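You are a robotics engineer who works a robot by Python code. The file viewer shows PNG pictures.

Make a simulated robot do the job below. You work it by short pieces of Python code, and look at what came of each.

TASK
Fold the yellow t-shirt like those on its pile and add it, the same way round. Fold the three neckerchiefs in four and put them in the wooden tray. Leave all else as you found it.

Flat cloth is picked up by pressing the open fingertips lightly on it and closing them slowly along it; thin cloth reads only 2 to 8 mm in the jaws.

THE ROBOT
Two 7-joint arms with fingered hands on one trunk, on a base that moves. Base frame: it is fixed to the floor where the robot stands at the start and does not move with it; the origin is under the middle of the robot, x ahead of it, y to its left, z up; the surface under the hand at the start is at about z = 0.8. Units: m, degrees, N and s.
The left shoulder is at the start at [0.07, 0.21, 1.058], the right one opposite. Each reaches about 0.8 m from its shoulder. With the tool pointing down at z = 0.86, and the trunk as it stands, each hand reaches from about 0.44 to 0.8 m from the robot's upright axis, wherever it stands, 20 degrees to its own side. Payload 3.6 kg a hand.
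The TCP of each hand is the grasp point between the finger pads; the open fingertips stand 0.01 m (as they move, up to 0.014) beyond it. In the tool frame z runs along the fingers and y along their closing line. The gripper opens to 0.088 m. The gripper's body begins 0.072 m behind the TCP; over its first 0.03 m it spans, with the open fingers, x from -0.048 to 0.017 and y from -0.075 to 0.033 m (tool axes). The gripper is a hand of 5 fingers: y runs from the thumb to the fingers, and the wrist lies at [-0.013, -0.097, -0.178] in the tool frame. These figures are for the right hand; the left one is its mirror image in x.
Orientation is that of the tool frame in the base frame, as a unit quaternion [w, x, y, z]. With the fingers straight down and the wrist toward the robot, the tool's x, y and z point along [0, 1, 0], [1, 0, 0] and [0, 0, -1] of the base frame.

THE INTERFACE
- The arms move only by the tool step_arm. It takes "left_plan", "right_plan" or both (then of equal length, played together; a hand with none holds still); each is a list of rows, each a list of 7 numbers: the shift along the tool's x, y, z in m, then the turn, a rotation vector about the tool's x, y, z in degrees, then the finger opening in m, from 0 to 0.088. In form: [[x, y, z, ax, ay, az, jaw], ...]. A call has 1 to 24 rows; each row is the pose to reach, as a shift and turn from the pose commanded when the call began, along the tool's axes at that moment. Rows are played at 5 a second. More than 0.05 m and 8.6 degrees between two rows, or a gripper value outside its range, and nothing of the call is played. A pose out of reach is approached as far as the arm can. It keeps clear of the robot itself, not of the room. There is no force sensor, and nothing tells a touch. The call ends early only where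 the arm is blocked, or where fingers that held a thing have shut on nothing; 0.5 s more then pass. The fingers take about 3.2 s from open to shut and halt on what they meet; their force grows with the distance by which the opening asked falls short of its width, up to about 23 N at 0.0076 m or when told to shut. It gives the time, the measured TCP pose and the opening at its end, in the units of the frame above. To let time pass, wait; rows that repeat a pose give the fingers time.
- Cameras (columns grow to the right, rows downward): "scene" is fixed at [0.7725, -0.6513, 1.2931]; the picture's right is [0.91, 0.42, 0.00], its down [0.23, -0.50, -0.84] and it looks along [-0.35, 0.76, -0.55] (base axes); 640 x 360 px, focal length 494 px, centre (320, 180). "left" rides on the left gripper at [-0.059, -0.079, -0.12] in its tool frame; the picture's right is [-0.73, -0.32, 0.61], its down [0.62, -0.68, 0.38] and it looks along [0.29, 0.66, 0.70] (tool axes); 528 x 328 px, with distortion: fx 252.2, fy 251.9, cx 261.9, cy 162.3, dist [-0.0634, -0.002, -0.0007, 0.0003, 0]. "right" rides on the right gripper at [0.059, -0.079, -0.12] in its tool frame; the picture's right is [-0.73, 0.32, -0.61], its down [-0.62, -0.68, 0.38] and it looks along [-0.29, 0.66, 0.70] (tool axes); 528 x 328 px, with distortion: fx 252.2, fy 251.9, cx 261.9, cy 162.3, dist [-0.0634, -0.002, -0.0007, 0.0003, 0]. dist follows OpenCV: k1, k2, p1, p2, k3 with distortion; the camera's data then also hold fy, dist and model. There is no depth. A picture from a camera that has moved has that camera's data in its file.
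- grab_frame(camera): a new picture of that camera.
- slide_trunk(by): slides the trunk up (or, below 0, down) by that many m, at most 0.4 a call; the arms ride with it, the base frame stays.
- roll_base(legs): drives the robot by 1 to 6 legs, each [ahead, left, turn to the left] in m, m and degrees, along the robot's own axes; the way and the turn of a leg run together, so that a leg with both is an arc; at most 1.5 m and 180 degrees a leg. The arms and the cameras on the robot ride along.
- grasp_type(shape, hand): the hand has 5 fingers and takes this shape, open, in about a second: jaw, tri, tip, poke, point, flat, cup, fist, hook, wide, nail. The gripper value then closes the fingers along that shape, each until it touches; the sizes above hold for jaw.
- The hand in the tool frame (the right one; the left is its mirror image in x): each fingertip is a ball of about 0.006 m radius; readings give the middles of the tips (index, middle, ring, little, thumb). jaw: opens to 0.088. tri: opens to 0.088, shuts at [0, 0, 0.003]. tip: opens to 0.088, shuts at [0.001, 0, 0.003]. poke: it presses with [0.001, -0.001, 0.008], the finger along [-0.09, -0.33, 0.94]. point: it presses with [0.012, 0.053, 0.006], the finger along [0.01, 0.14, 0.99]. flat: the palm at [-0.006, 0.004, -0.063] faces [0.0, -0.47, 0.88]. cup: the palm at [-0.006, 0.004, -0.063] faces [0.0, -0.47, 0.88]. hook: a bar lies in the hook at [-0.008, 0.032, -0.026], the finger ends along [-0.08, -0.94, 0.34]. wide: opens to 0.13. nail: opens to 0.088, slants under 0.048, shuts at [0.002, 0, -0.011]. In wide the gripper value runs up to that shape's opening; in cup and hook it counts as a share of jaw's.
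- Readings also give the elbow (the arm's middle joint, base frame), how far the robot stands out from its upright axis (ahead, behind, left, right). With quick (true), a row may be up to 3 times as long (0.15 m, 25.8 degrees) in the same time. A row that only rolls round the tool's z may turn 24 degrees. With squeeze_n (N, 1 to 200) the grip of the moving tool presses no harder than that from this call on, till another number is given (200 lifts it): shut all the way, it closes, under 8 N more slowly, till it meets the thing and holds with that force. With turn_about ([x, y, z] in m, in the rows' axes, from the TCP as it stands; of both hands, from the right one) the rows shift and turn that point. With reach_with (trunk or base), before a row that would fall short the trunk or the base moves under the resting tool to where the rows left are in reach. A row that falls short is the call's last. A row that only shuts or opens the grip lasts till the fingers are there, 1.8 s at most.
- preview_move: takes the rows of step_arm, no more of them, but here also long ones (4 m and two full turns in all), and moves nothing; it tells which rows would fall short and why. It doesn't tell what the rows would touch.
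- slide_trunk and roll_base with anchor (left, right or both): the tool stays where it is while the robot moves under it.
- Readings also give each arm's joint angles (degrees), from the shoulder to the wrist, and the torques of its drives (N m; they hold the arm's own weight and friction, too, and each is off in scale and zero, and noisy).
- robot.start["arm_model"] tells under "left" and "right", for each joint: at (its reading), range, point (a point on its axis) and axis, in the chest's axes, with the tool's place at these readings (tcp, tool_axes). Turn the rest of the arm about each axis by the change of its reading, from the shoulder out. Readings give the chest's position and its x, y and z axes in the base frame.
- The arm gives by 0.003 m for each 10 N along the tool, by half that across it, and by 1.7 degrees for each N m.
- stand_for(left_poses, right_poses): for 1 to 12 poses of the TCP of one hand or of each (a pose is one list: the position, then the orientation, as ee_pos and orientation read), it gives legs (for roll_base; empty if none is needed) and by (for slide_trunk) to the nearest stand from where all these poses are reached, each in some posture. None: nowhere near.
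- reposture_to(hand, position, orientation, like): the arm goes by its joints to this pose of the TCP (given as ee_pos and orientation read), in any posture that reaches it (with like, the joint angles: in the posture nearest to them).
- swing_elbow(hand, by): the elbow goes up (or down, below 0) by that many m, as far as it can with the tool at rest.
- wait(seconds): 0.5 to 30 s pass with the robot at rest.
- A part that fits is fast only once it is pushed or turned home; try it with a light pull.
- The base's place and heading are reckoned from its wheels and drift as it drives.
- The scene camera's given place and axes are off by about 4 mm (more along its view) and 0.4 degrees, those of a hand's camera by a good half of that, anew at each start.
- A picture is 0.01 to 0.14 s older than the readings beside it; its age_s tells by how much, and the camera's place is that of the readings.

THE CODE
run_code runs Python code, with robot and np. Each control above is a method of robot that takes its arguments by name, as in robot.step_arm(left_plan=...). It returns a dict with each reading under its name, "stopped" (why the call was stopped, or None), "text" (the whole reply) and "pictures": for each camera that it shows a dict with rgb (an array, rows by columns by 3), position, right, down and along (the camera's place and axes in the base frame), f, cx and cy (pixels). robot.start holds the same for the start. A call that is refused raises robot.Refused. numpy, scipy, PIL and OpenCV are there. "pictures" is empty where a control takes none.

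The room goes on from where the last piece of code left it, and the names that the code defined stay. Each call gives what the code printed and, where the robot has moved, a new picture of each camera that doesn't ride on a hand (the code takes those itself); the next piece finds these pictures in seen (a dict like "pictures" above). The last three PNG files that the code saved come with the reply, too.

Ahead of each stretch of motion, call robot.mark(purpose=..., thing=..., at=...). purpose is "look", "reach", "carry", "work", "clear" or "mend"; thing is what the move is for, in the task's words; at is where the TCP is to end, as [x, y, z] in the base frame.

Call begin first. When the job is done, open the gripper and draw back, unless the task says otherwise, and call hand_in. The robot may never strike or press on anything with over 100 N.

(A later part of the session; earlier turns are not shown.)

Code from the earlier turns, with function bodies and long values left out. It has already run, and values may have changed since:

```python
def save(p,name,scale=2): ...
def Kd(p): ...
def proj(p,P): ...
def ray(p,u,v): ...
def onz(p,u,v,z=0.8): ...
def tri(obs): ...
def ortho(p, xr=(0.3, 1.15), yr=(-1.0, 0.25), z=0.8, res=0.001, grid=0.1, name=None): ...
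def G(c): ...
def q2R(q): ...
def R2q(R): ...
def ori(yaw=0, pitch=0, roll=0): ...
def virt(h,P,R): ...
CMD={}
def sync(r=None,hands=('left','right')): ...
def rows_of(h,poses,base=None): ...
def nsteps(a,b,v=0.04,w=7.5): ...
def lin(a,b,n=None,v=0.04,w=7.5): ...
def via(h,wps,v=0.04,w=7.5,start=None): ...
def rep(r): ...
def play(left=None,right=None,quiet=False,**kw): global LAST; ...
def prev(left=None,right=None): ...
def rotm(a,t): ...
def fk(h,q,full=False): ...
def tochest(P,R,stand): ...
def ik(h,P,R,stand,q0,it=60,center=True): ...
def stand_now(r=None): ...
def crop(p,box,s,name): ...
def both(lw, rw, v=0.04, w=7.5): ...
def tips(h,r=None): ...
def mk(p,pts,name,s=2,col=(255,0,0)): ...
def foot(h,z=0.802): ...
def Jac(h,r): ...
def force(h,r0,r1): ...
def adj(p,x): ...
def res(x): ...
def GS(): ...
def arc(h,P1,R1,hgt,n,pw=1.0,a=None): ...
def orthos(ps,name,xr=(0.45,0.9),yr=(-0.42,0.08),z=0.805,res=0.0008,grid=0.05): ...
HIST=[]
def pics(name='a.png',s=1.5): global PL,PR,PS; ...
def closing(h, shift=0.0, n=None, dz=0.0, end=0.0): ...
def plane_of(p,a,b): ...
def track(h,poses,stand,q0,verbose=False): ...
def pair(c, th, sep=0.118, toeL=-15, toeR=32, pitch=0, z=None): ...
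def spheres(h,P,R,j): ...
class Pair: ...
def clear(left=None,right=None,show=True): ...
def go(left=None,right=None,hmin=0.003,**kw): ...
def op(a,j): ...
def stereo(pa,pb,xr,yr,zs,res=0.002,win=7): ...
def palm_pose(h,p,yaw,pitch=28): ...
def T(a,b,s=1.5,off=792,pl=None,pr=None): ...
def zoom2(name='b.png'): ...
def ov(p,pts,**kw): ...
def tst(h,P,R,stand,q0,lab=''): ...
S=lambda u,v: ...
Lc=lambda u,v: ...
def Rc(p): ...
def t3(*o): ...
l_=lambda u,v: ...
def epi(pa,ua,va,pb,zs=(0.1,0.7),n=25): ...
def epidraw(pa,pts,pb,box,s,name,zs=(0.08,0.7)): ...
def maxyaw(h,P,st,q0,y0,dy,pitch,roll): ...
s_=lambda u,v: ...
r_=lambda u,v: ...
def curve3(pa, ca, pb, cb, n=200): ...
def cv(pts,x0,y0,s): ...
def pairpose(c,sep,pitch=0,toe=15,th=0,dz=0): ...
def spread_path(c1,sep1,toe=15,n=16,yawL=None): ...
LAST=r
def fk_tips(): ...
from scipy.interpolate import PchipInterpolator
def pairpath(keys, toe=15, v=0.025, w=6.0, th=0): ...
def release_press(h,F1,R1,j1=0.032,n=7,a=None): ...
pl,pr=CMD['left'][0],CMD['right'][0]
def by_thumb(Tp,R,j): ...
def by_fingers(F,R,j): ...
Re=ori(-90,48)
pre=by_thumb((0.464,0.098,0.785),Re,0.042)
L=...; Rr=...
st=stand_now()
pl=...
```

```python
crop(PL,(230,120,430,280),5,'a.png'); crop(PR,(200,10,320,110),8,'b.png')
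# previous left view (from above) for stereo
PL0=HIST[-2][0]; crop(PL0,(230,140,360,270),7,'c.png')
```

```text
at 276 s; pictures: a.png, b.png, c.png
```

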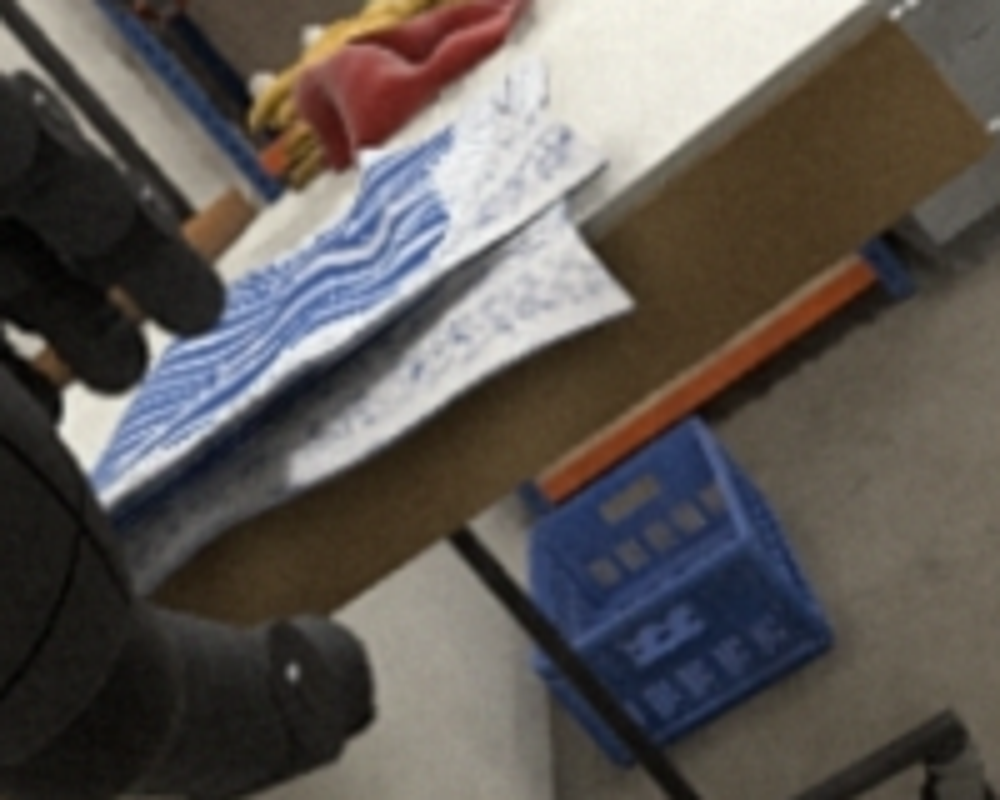

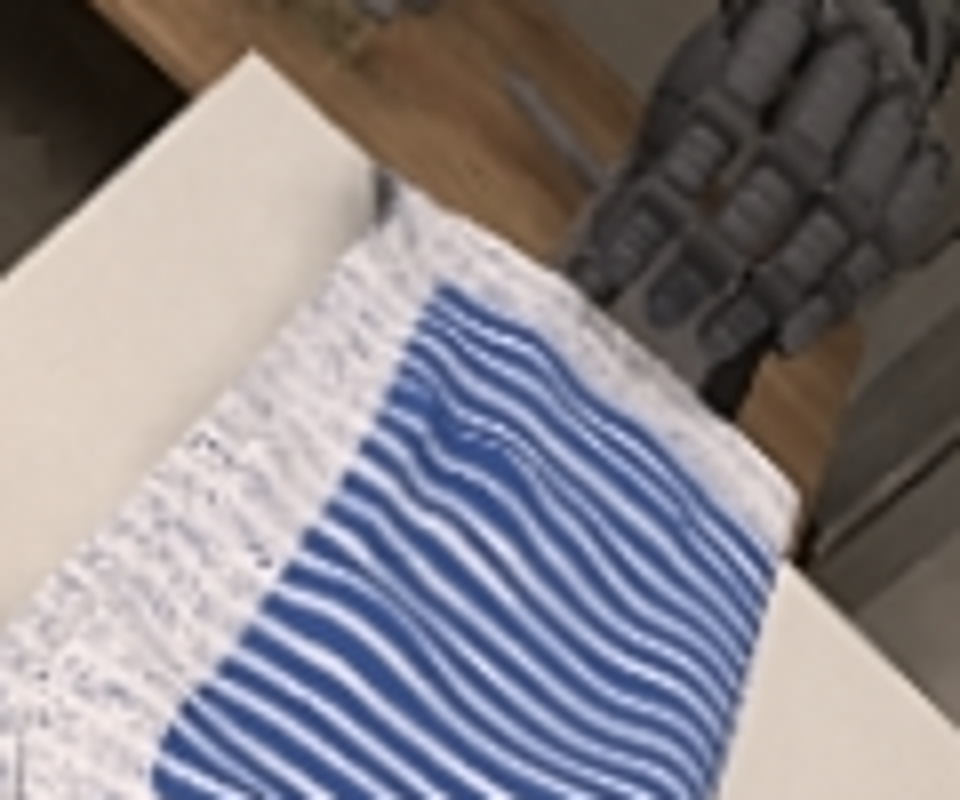

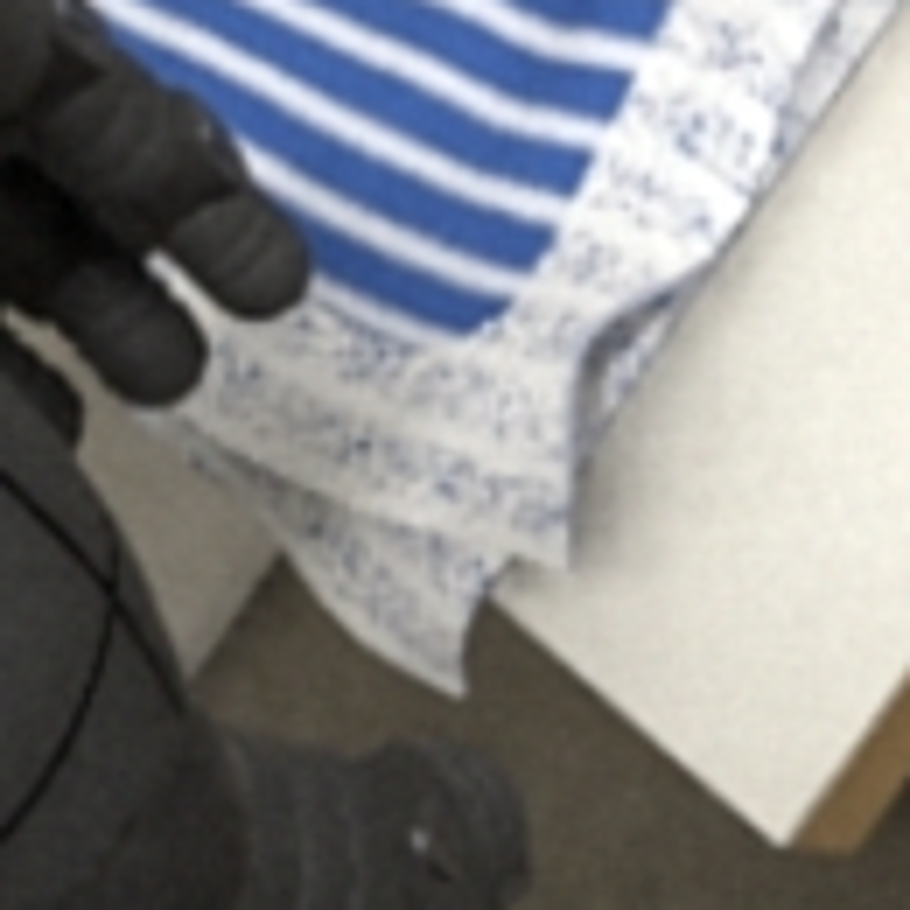

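```python
n_=lambda u,v:(PL,)+cv([(u,v)],230,120,5)[0]; o_=lambda u,v:(PL0,)+cv([(u,v)],230,140,7)[0]
print('A top',t3(n_(607,162),o_(570,568)),'D bottom',t3(n_(635,306),o_(463,697)),'table corner',t3(n_(885,0),o_(783,846)))
top_n=cv([(607,162),(500,237),(400,305),(300,370),(200,440),(100,503)],230,120,5)
top_o=cv([(450,540),(350,502),(270,470),(190,420),(140,400)],230,140,7)
for o in curve3(PL0,top_o,PL,top_n): print('top',o)
bot_n=cv([(635,306),(550,343),(480,385),(400,440),(300,493),(200,550),(140,600)],230,120,5)
bot_o=cv([(400,668),(330,610),(280,550),(200,465),(140,410)],230,140,7)
for o in curve3(PL0,bot_o,PL,bot_n): print('bot',o)
fS=cv([(400,358),(450,354),(520,359),(580,370),(640,383),(705,398)],220,100,5)
for o in curve3(PS,fS,PL,top_n): print('topS',o)
```

```text
A top (array([0.406 , 0.0519, 0.8   ]), 0.0009) D bottom (array([0.414 , 0.0744, 0.7887]), 0.0008) table corner (array([0.3699, 0.0617, 0.7967]), 0.0009)
top (array([0.4191, 0.0578, 0.8021]), 0.0, 30)
top (array([0.4329, 0.0617, 0.8036]), 0.0, 66)
top (array([0.4448, 0.0649, 0.8051]), 0.0001, 98)
top (array([0.4594, 0.0665, 0.8063]), 0.0001, 135)
top (array([0.4683, 0.0688, 0.807 ]), 0.0, 158)
bot (array([0.4213, 0.0763, 0.7912]), 0.0, 22)
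bot (array([0.4335, 0.0764, 0.7929]), 0.0, 64)
bot (array([0.4451, 0.0748, 0.7929]), 0.0, 96)
bot (array([0.463 , 0.073 , 0.7948]), 0.0, 136)
bot (array([0.4765, 0.0724, 0.7961]), 0.0001, 164)
topS (array([0.4084, 0.0586, 0.8017]), 0.0, 4)
topS (array([0.4258, 0.0663, 0.8039]), 0.0001, 49)
topS (array([0.4531, 0.0704, 0.8066]), 0.0, 123)
topS (array([0.4775, 0.0707, 0.8082]), 0.0, 182)
topS (array([0.4956, 0.066 , 0.8089]), 0.0074, 199)
topS (array([0.5124, 0.0574, 0.8095]), 0.0187, 199)
at 276 s; pictures: none, as the robot has not moved
```

```python
def spline(h,keys,v=0.02,w=6.5,a=None):
    # keys: (P,(yaw,pitch,roll),jaw); first key = start
    K=np.array([[*k[0],*k[1],k[2]] for k in keys],float)
    d=np.maximum.reduce([np.linalg.norm(np.diff(K[:,:3],axis=0),axis=1)/v,np.linalg.norm(np.diff(K[:,3:6],axis=0),axis=1)/w,np.abs(np.diff(K[:,6]))/0.0055,np.full(len(K)-1,0.3)])
    s=np.concatenate([[0],np.cumsum(d)]); f=PchipInterpolator(s,K,axis=0); n=int(np.ceil(s[-1]*1.1))+1; out=[]
    for t in np.arange(1,n+1)/n:
        k=f((0.75*t+0.25*(1-np.cos(np.pi*t))/2)*s[-1]); out.append((k[:3],ori(*k[3:6]),float(np.clip(k[6],0,0.088))))
    return out
X=0.468
grasp=[by_thumb((X,y,z),Re,j) for y,z,j in [(0.090,0.784,0.042),(0.082,0.783,0.039),(0.077,0.786,0.034),(0.074,0.791,0.029),(0.071,0.797,0.024),(0.067,0.805,0.019),(0.062,0.809,0.014),(0.058,0.810,0.009),(0.055,0.810,0.004),(0.054,0.810,0.0),(0.054,0.810,0.0)]]
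g=grasp[-1][0]; print(g)
fold=spline('left',[(g,(-90,48,0),0),((X,0.036,0.853),(-90,36,0),0),((X,0.0,0.888),(-90,18,0),0),((X,-0.05,0.90),(-90,0,0),0),((X,-0.105,0.882),(-90,-12,0),0),((X,-0.14,0.85),(-90,-19,0),0)])
prev(grasp[::2]+fold+[(np.array([X,-0.158,0.82]),ori(-90,-20),0)],None)
o=track('left',grasp+fold,stand_now(),LAST['left_joint angles'],True)
```

```text
[0.468      0.05188009 0.81683783]
every row is in reach
left fingertips at the last pose, as now bent (base frame): [[0.463, -0.183, 0.807], [0.477, -0.184, 0.808], [0.491, -0.185, 0.81], [0.503, -0.19, 0.819], [0.468, -0.133, 0.827]]
  [0.468 0.074 0.806] [ 55.  39. -88.  58.  -6.  68.  58.] e0.000 a0.0 m13
  [0.468 0.067 0.804] [ 51.  38. -81.  58. -12.  68.  61.] e0.000 a0.0 m13
  [0.468 0.064 0.805] [ 50.  38. -79.  58. -13.  67.  62.] e0.000 a0.0 m14
  [0.468 0.062 0.809] [ 51.  38. -79.  59. -14.  67.  62.] e0.000 a0.0 m14
  [0.468 0.061 0.813] [ 51.  39. -79.  60. -14.  66.  63.] e0.000 a0.0 m15
  [0.468 0.059 0.819] [ 51.  39. -78.  62. -14.  65.  64.] e0.000 a0.0 m16
  [0.468 0.055 0.821] [ 51.  39. -78.  63. -15.  65.  64.] e0.000 a0.0 m16
  [0.468 0.053 0.82 ] [ 51.  39. -78.  63. -15.  64.  64.] e0.000 a0.0 m17
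  [0.468 0.052 0.818] [ 51.  39. -78.  62. -15.  64.  64.] e0.000 a0.0 m17
  [0.468 0.052 0.817] [ 51.  38. -78.  62. -15.  65.  64.] e0.000 a0.0 m16
  [0.468 0.052 0.817] [ 51.  38. -78.  62. -15.  65.  64.] e0.000 a0.0 m16
  [0.468 0.048 0.829] [ 53.  41. -78.  68. -19.  60.  69.] e0.000 a0.0 m21
  [0.468 0.042 0.842] [ 55.  42. -79.  74. -24.  55.  76.] e0.000 a0.0 m26
  [0.468 0.035 0.854] [ 58.  44. -80.  78. -30.  51.  83.] e0.000 a0.0 m30
  [0.468 0.026 0.866] [ 62.  44. -82.  83. -37.  48.  92.] e0.000 a0.0 m33
  [0.468 0.015 0.878] [ 67.  43. -85.  86. -44.  46. 102.] e0.000 a0.0 m35
  [0.468 0.002 0.887] [ 73.  41. -90.  88. -51.  44. 112.] e0.000 a0.0 m37
  [ 0.468 -0.012  0.893] [ 79.  38. -95.  89. -57.  43. 121.] e0.000 a0.0 m38
  [ 0.468 -0.029  0.897] [ 84.  33. -99.  89. -62.  44. 130.] e0.000 a0.0 m37
  [ 0.468 -0.046  0.9  ] [  88.   28. -103.   88.  -65.   45.  138.] e0.000 a0.0 m34
  [ 0.468 -0.063  0.899] [  91.   23. -105.   85.  -68.   47.  142.] e0.000 a0.0 m30
  [ 0.468 -0.08   0.893] [  92.   18. -107.   82.  -69.   48.  146.] e0.000 a0.0 m26
  [ 0.468 -0.096  0.886] [  92.   13. -108.   79.  -70.   50.  148.] e0.000 a0.0 m24
  [ 0.468 -0.11   0.879] [  91.    9. -108.   75.  -72.   52.  150.] e0.000 a0.0 m22
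  [ 0.468 -0.122  0.87 ] [  90.    5. -107.   71.  -74.   54.  151.] e0.000 a0.0 m21
  [ 0.468 -0.132  0.86 ] [  88.    2. -107.   67.  -76.   56.  151.] e0.000 a0.0 m21
  [ 0.468 -0.14   0.85 ] [  86.   -1. -106.   64.  -78.   58.  151.] e0.000 a0.0 m21
at 276 s; pictures: scene
```

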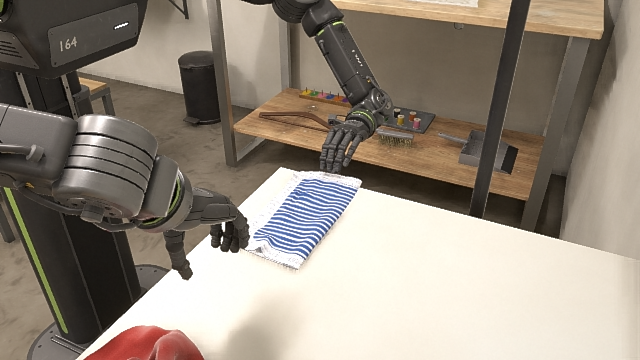

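```python
r=go(grasp,None); pics('c.png'); crop(PL,(230,120,430,280),5,'a.png'); crop(PS,(260,120,400,240),7,'b.png')
```

```text
clear: hands 0.292 (row 6) poles 0.199 (row 8) wall 0.434
left [0.4681 0.0507 0.8165] err [ 0.1 -1.2 -0.3] ang 0.3 jaw 0.0 elbow [0.277, 0.328, 1.062] q [71.9, 36.1, -120.4, 62.9, 22.5, 65.4, 44.2]
right [ 0.471  -0.3115  0.9089] err [ 1.  -1.5 -1.1] ang 0.5 jaw 0.0437 elbow [0.203, -0.502, 1.157] q [92.6, 59.5, -106.4, 85.5, 129.4, -60.7, -74.2]
t 278.9 stopped None base [-0.0382, -0.0434, -0.6] chest [-0.0388, -0.0399, 1.1574]
at 279 s; pictures: scene, c.png, a.png, b.png
```

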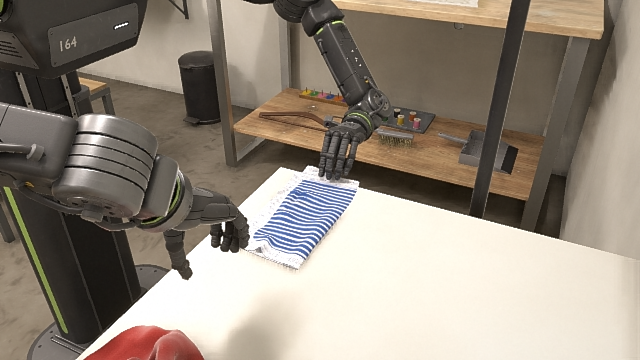

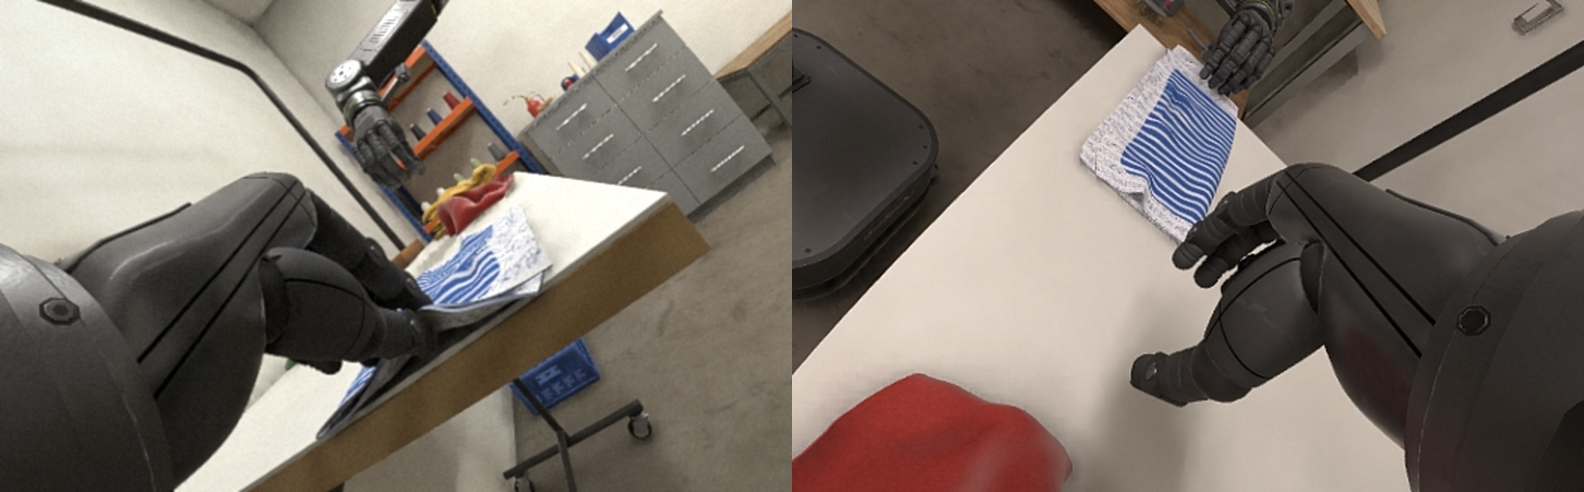

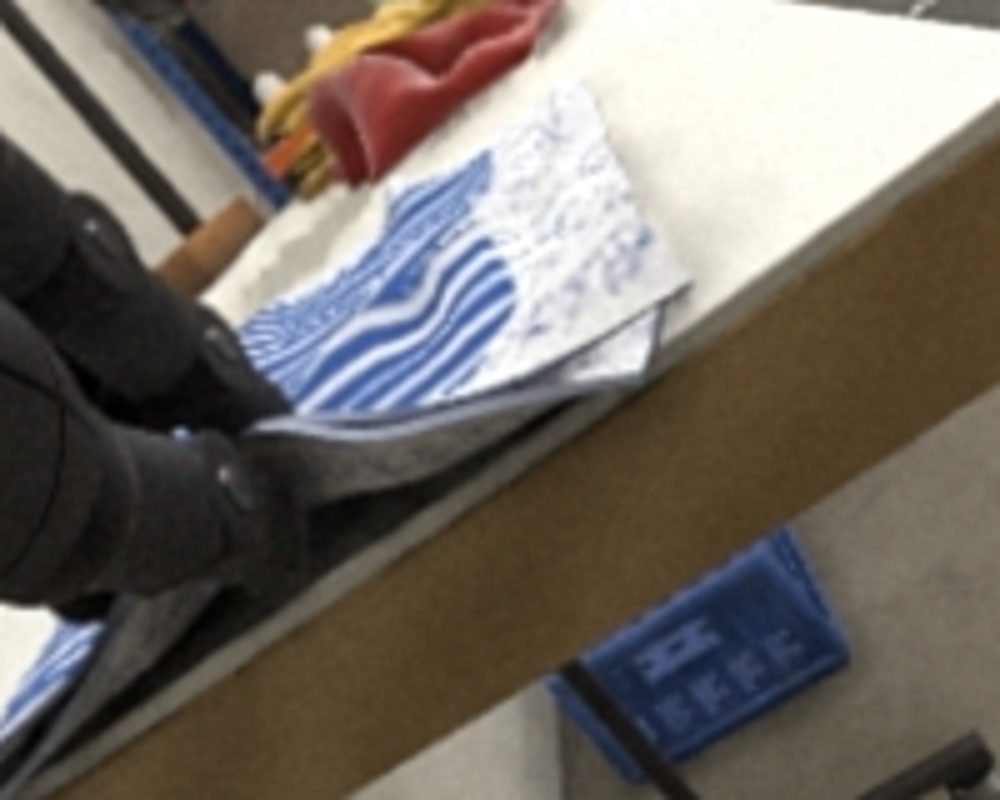

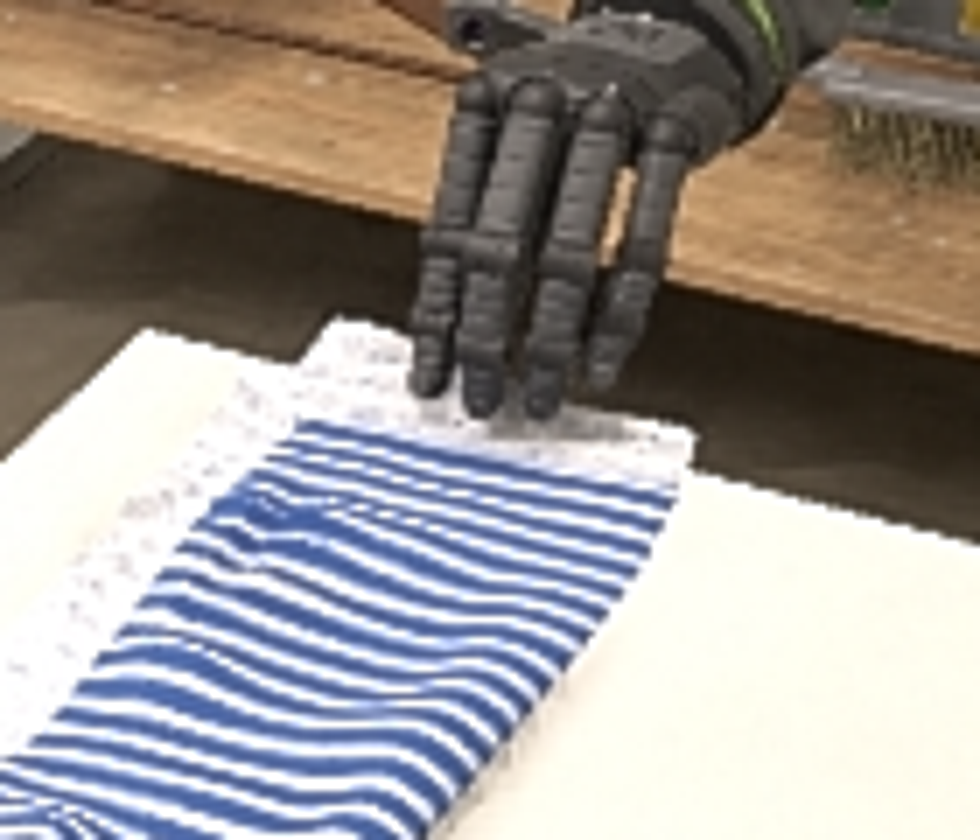

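```python
robot.mark(purpose='work',thing='blue neckerchief',at=[X,-0.158,0.82])
r=go(fold[:8],None); pics('c.png'); crop(PS,(220,90,400,280),5,'b.png')
```

```text
clear: hands 0.183 (row 7) poles 0.178 (row 7) wall 0.434
left [ 0.4678 -0.0304  0.8967] err [-0.2 -1.7 -0.7] ang 0.2 jaw 0.0 elbow [0.314, 0.262, 1.233] q [108.9, 21.7, -137.1, 89.9, -7.5, 28.0, 94.9]
right [ 0.4711 -0.312   0.9088] err [ 1.1 -2.  -1.2] ang 0.5 jaw 0.0437 elbow [0.203, -0.502, 1.158] q [92.5, 59.4, -106.4, 85.5, 129.4, -60.5, -74.3]
t 281.3 stopped None base [-0.0382, -0.0434, -0.6] chest [-0.0387, -0.0407, 1.1586]
at 282 s; pictures: scene, c.png, b.png
```

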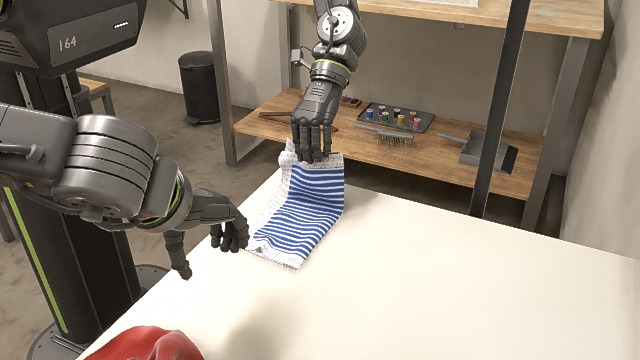

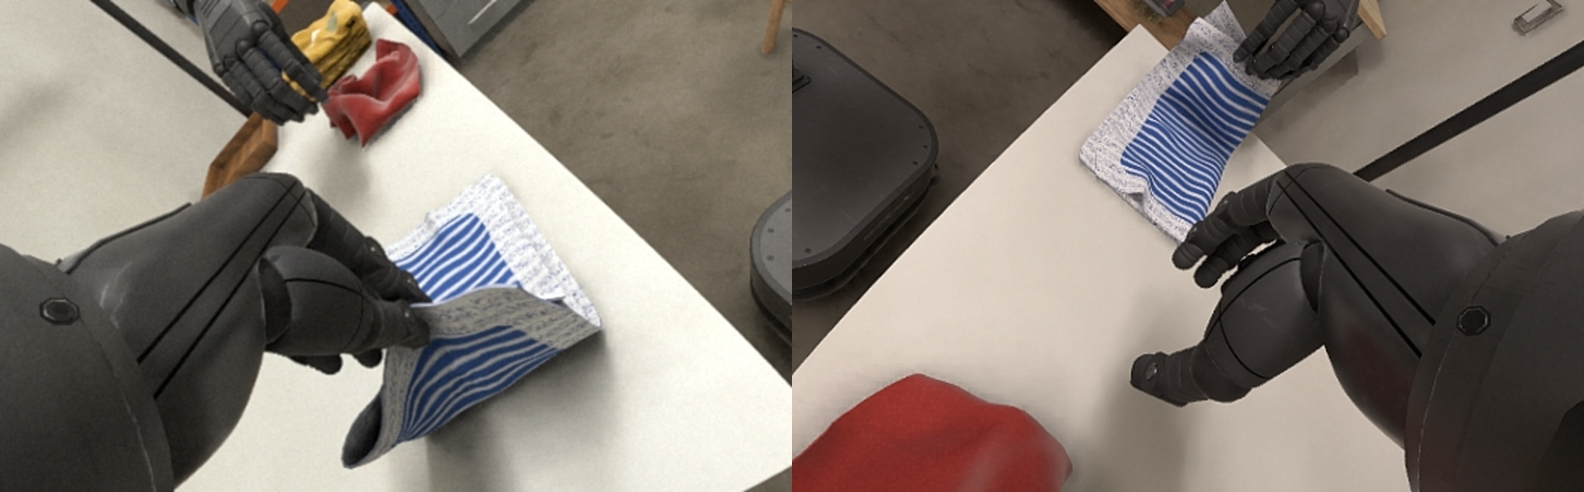

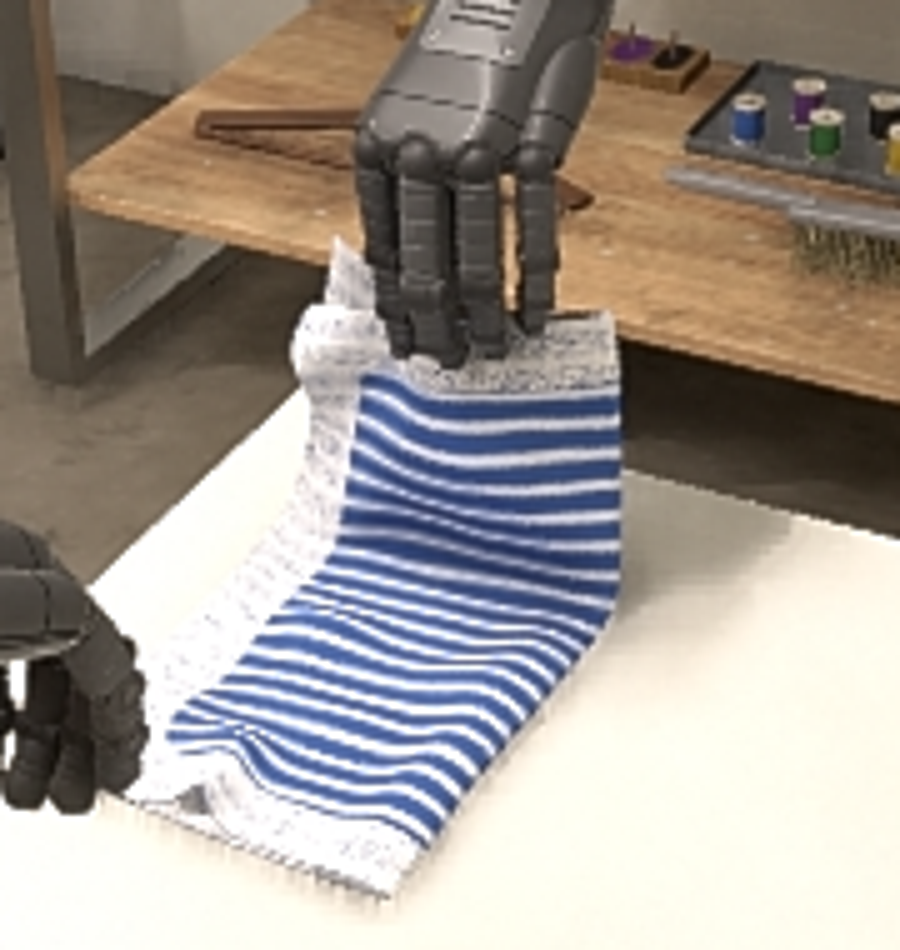

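```python
r=go(fold[8:],None); pics('c.png'); crop(PS,(220,130,400,290),5,'b.png'); orthos([PS,PL,PR],'a.png',(0.36,0.60),(-0.24,0.04),0.804,0.0006,0.05)
```

```text
clear: hands 0.043 (row 7) poles 0.177 (row 0) wall 0.434
left [ 0.4685 -0.1417  0.8493] err [ 0.5 -1.7 -0.7] ang 0.2 jaw 0.0 elbow [0.327, 0.096, 1.198] q [101.5, -9.4, -134.3, 64.3, -40.6, 41.7, 139.3]
right [ 0.4714 -0.3121  0.9081] err [ 1.4 -2.1 -1.9] ang 0.5 jaw 0.0437 elbow [0.203, -0.502, 1.158] q [92.5, 59.4, -106.4, 85.5, 129.3, -60.5, -74.2]
t 284.4 stopped None base [-0.0382, -0.0434, -0.6] chest [-0.0385, -0.0413, 1.1579]
at 284 s; pictures: scene, c.png, b.png, a.png
```

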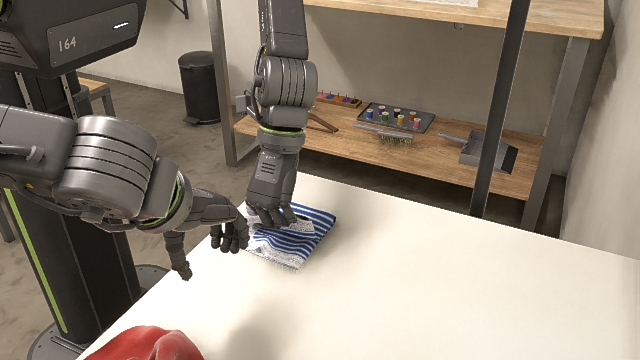

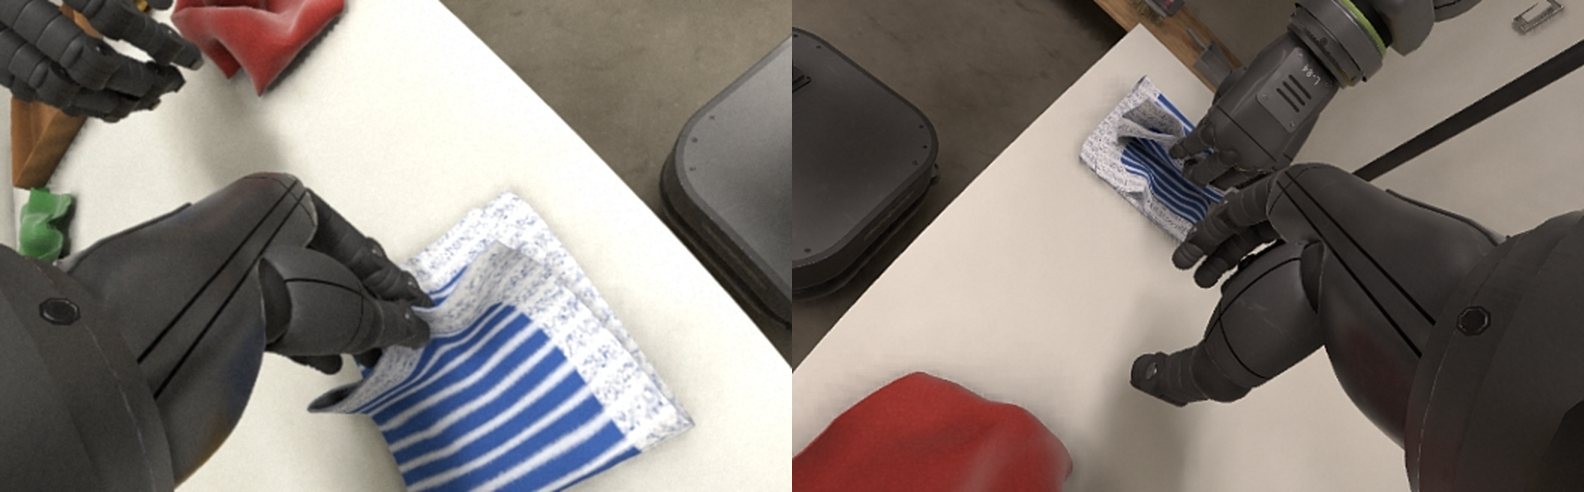

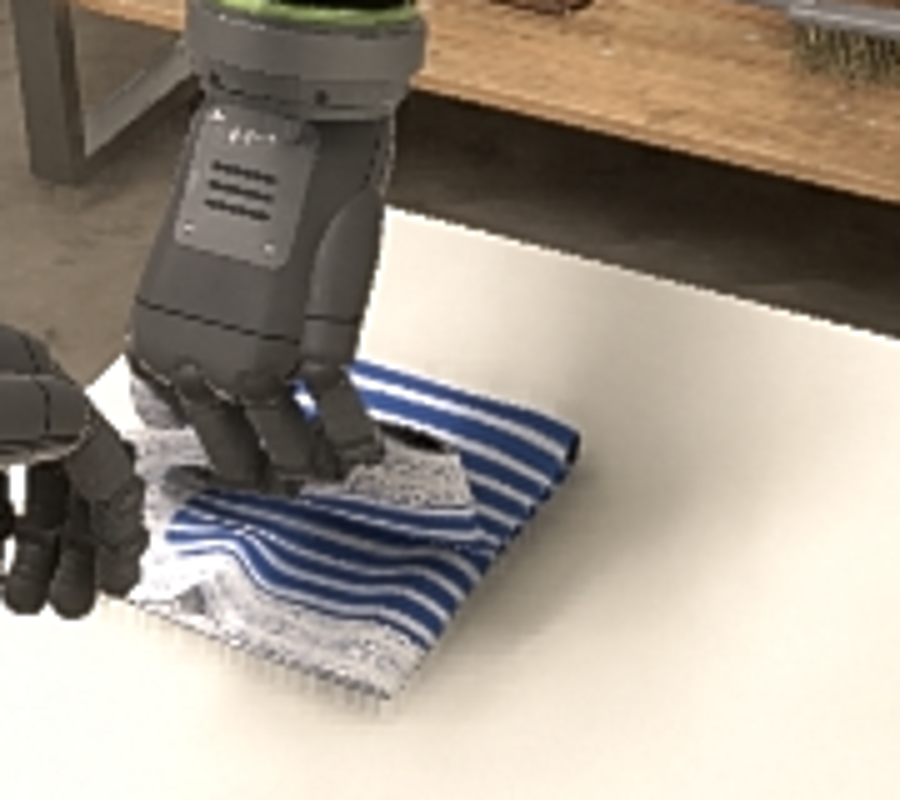

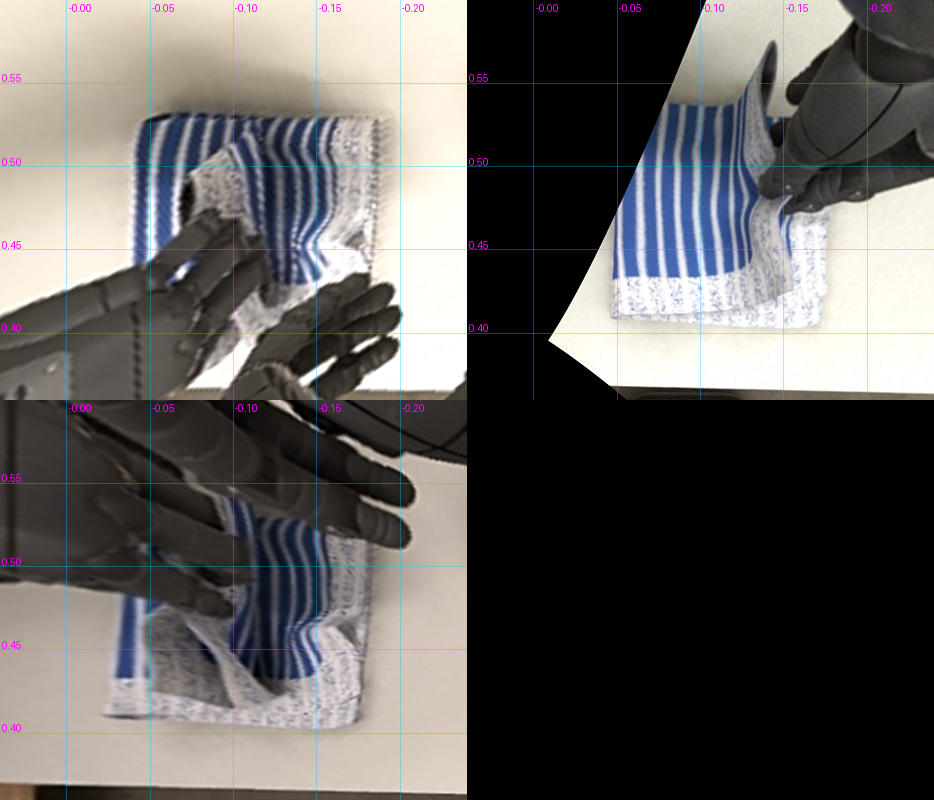

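```python
X2=0.465
land=spline('left',[(CMD['left'][0],(-90,-19,0),0),((X2,-0.157,0.834),(-90,-19,0),0),((X2,-0.165,0.822),(-90,-19,0),0)],v=0.012)
T0=land[-1][0]+land[-1][1].apply([0,-0.0045,0.003]); print(T0)
rel=[by_thumb(T0+[0,-0.002*t,-0.004*t],ori(-90,-19+29*min(1,t*1.3)),0.036*t) for t in np.arange(1,8)/7]
T1=T0+[0,-0.002,-0.004]
brush=[by_thumb(T1+[0,-d,dz],ori(-90,10),0.036) for d,dz in [(0.007,-0.001),(0.014,-0.002),(0.022,-0.002),(0.028,0.002),(0.028,0.015),(0.02,0.035)]]
print([round((p+R.apply([0,j/2+0.006,0.0035]))[2],4) for p,R,j in land+rel+brush])
Lp=land+rel+brush
Rp=lin(CMD['right'],(np.array([0.475,-0.335,0.92]),ori(88,-3),0.052),n=6)
r=go(Lp,Rp); pics('c.png'); crop(PS,(220,130,400,290),5,'b.png'); orthos([PS,PL,PR],'a.png',(0.36,0.60),(-0.24,0.04),0.808,0.0006,0.05)
```

```text
[ 0.465      -0.15976846  0.8206285 ]
[np.float64(0.8407), np.float64(0.8352), np.float64(0.8289), np.float64(0.8225), np.float64(0.8167), np.float64(0.8154), np.float64(0.8157), np.float64(0.817), np.float64(0.8193), np.float64(0.8225), np.float64(0.8242), np.float64(0.8246), np.float64(0.8236), np.float64(0.8226), np.float64(0.8226), np.float64(0.8266), np.float64(0.8396), np.float64(0.8596)]
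clear: hands 0.030 (row 17) poles 0.206 (row 10) wall 0.431
left [ 0.4649 -0.2062  0.8581] err [-0.1 -0.8 -0.7] ang 0.2 jaw 0.0367 elbow [0.335, 0.16, 1.114] q [83.4, 4.0, -107.6, 68.1, -54.1, 31.4, 131.4]
right [ 0.4765 -0.3367  0.9186] err [ 1.5 -1.7 -1.4] ang 0.2 jaw 0.0511 elbow [0.207, -0.499, 1.165] q [95.2, 58.5, -107.7, 81.4, 128.8, -66.3, -77.5]
t 289.0 stopped None base [-0.0382, -0.0434, -0.6] chest [-0.0385, -0.0411, 1.1575]
at 289 s; pictures: scene, c.png, b.png, a.png
```

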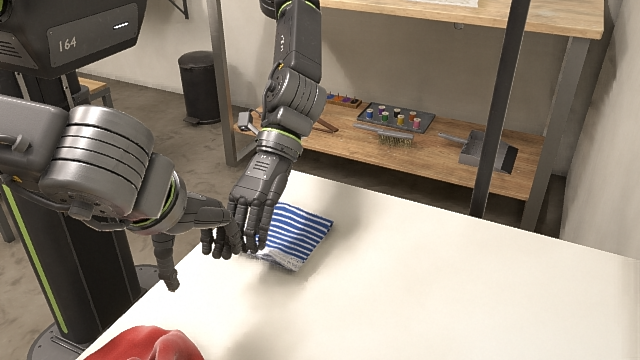

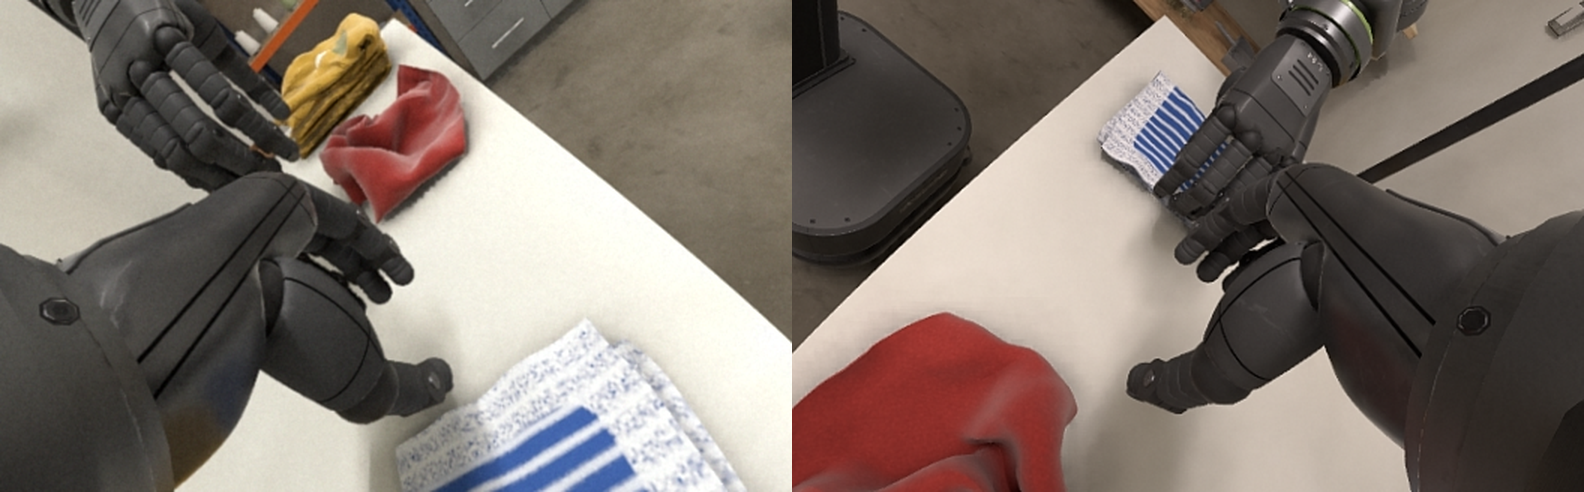

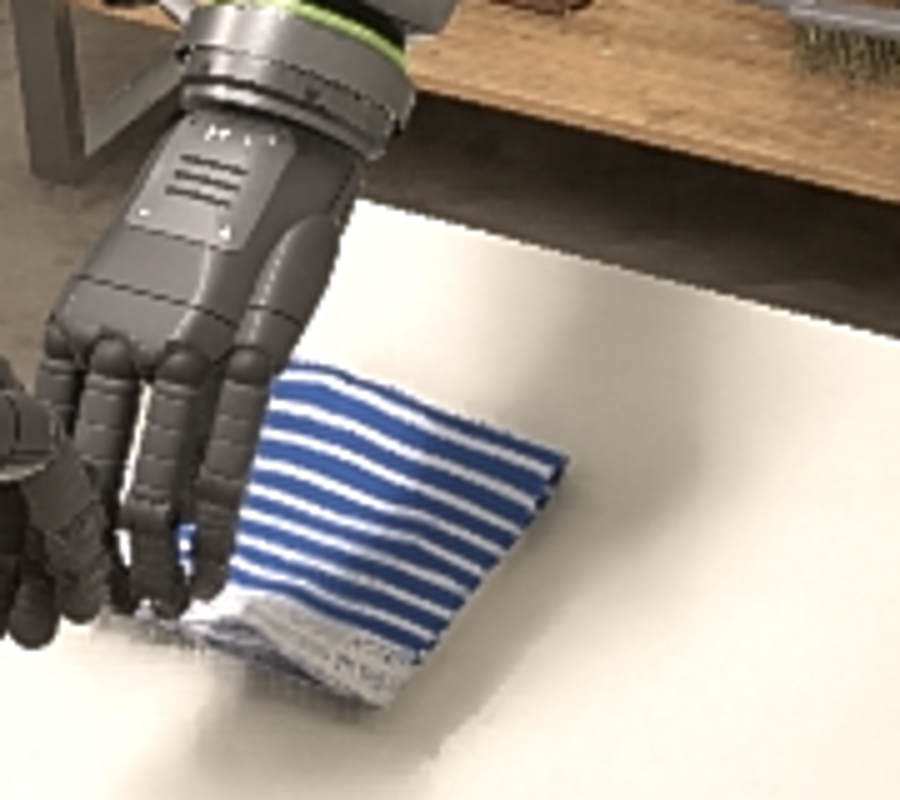

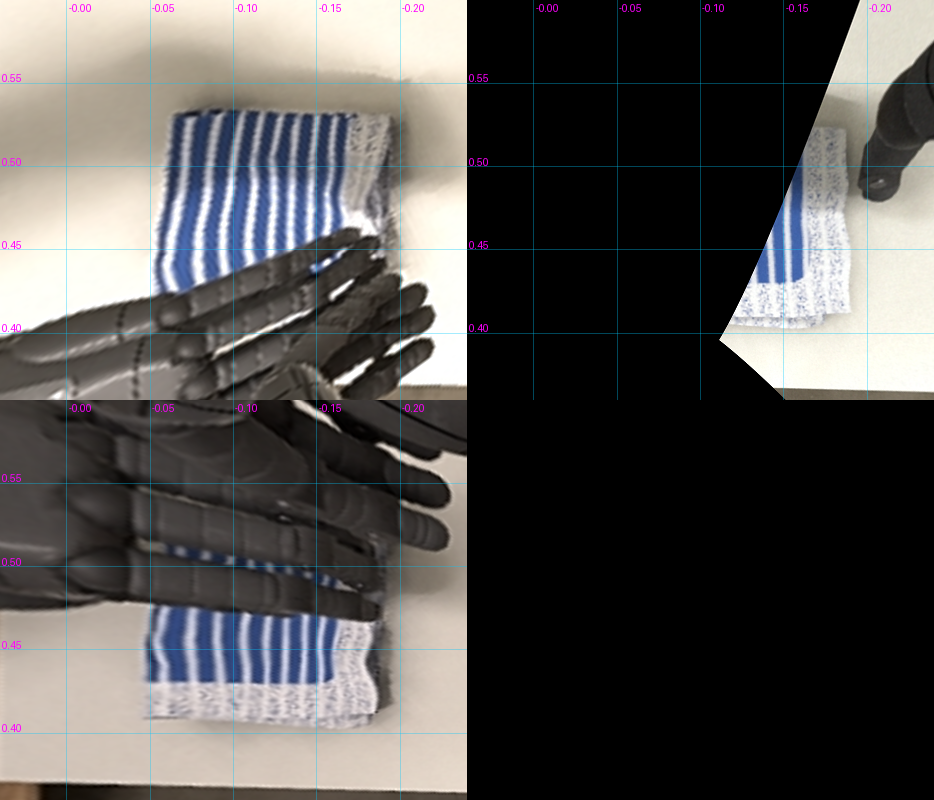

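```python
robot.mark(purpose='reach',thing='folded blue neckerchief',at=[0.468,-0.062,0.81])
L,Rr=both([((0.466,-0.13,0.872),ori(-90,8),0.032),((0.468,-0.058,0.85),ori(-90,7),0.028)],
          [((0.46,-0.33,0.97),ori(60,0,25),0.046),((0.44,-0.30,1.02),ori(30,0,55),0.04)],w=8.3)
r=go(L,Rr); pics('c.png'); crop(PS,(220,130,400,290),5,'b.png'); orthos([PS,PL,PR],'a.png',(0.36,0.60),(-0.24,0.04),0.808,0.0006,0.05)
```

```text
clear: hands 0.048 (row 0) poles 0.177 (row 10) wall 0.425
left [ 0.4685 -0.0591  0.8498] err [ 0.5 -1.1 -0.2] ang 0.4 jaw 0.028 elbow [0.316, 0.279, 1.121] q [84.4, 26.5, -107.9, 84.2, -56.2, 35.4, 125.6]
right [ 0.4416 -0.3015  1.0188] err [ 1.6 -1.5 -1.2] ang 0.1 jaw 0.0395 elbow [0.146, -0.534, 1.156] q [91.2, 71.6, -99.8, 88.5, 154.1, -60.5, -17.4]
t 291.9 stopped None base [-0.0382, -0.0434, -0.6] chest [-0.0387, -0.0407, 1.1577]
at 292 s; pictures: scene, c.png, b.png, a.png
```

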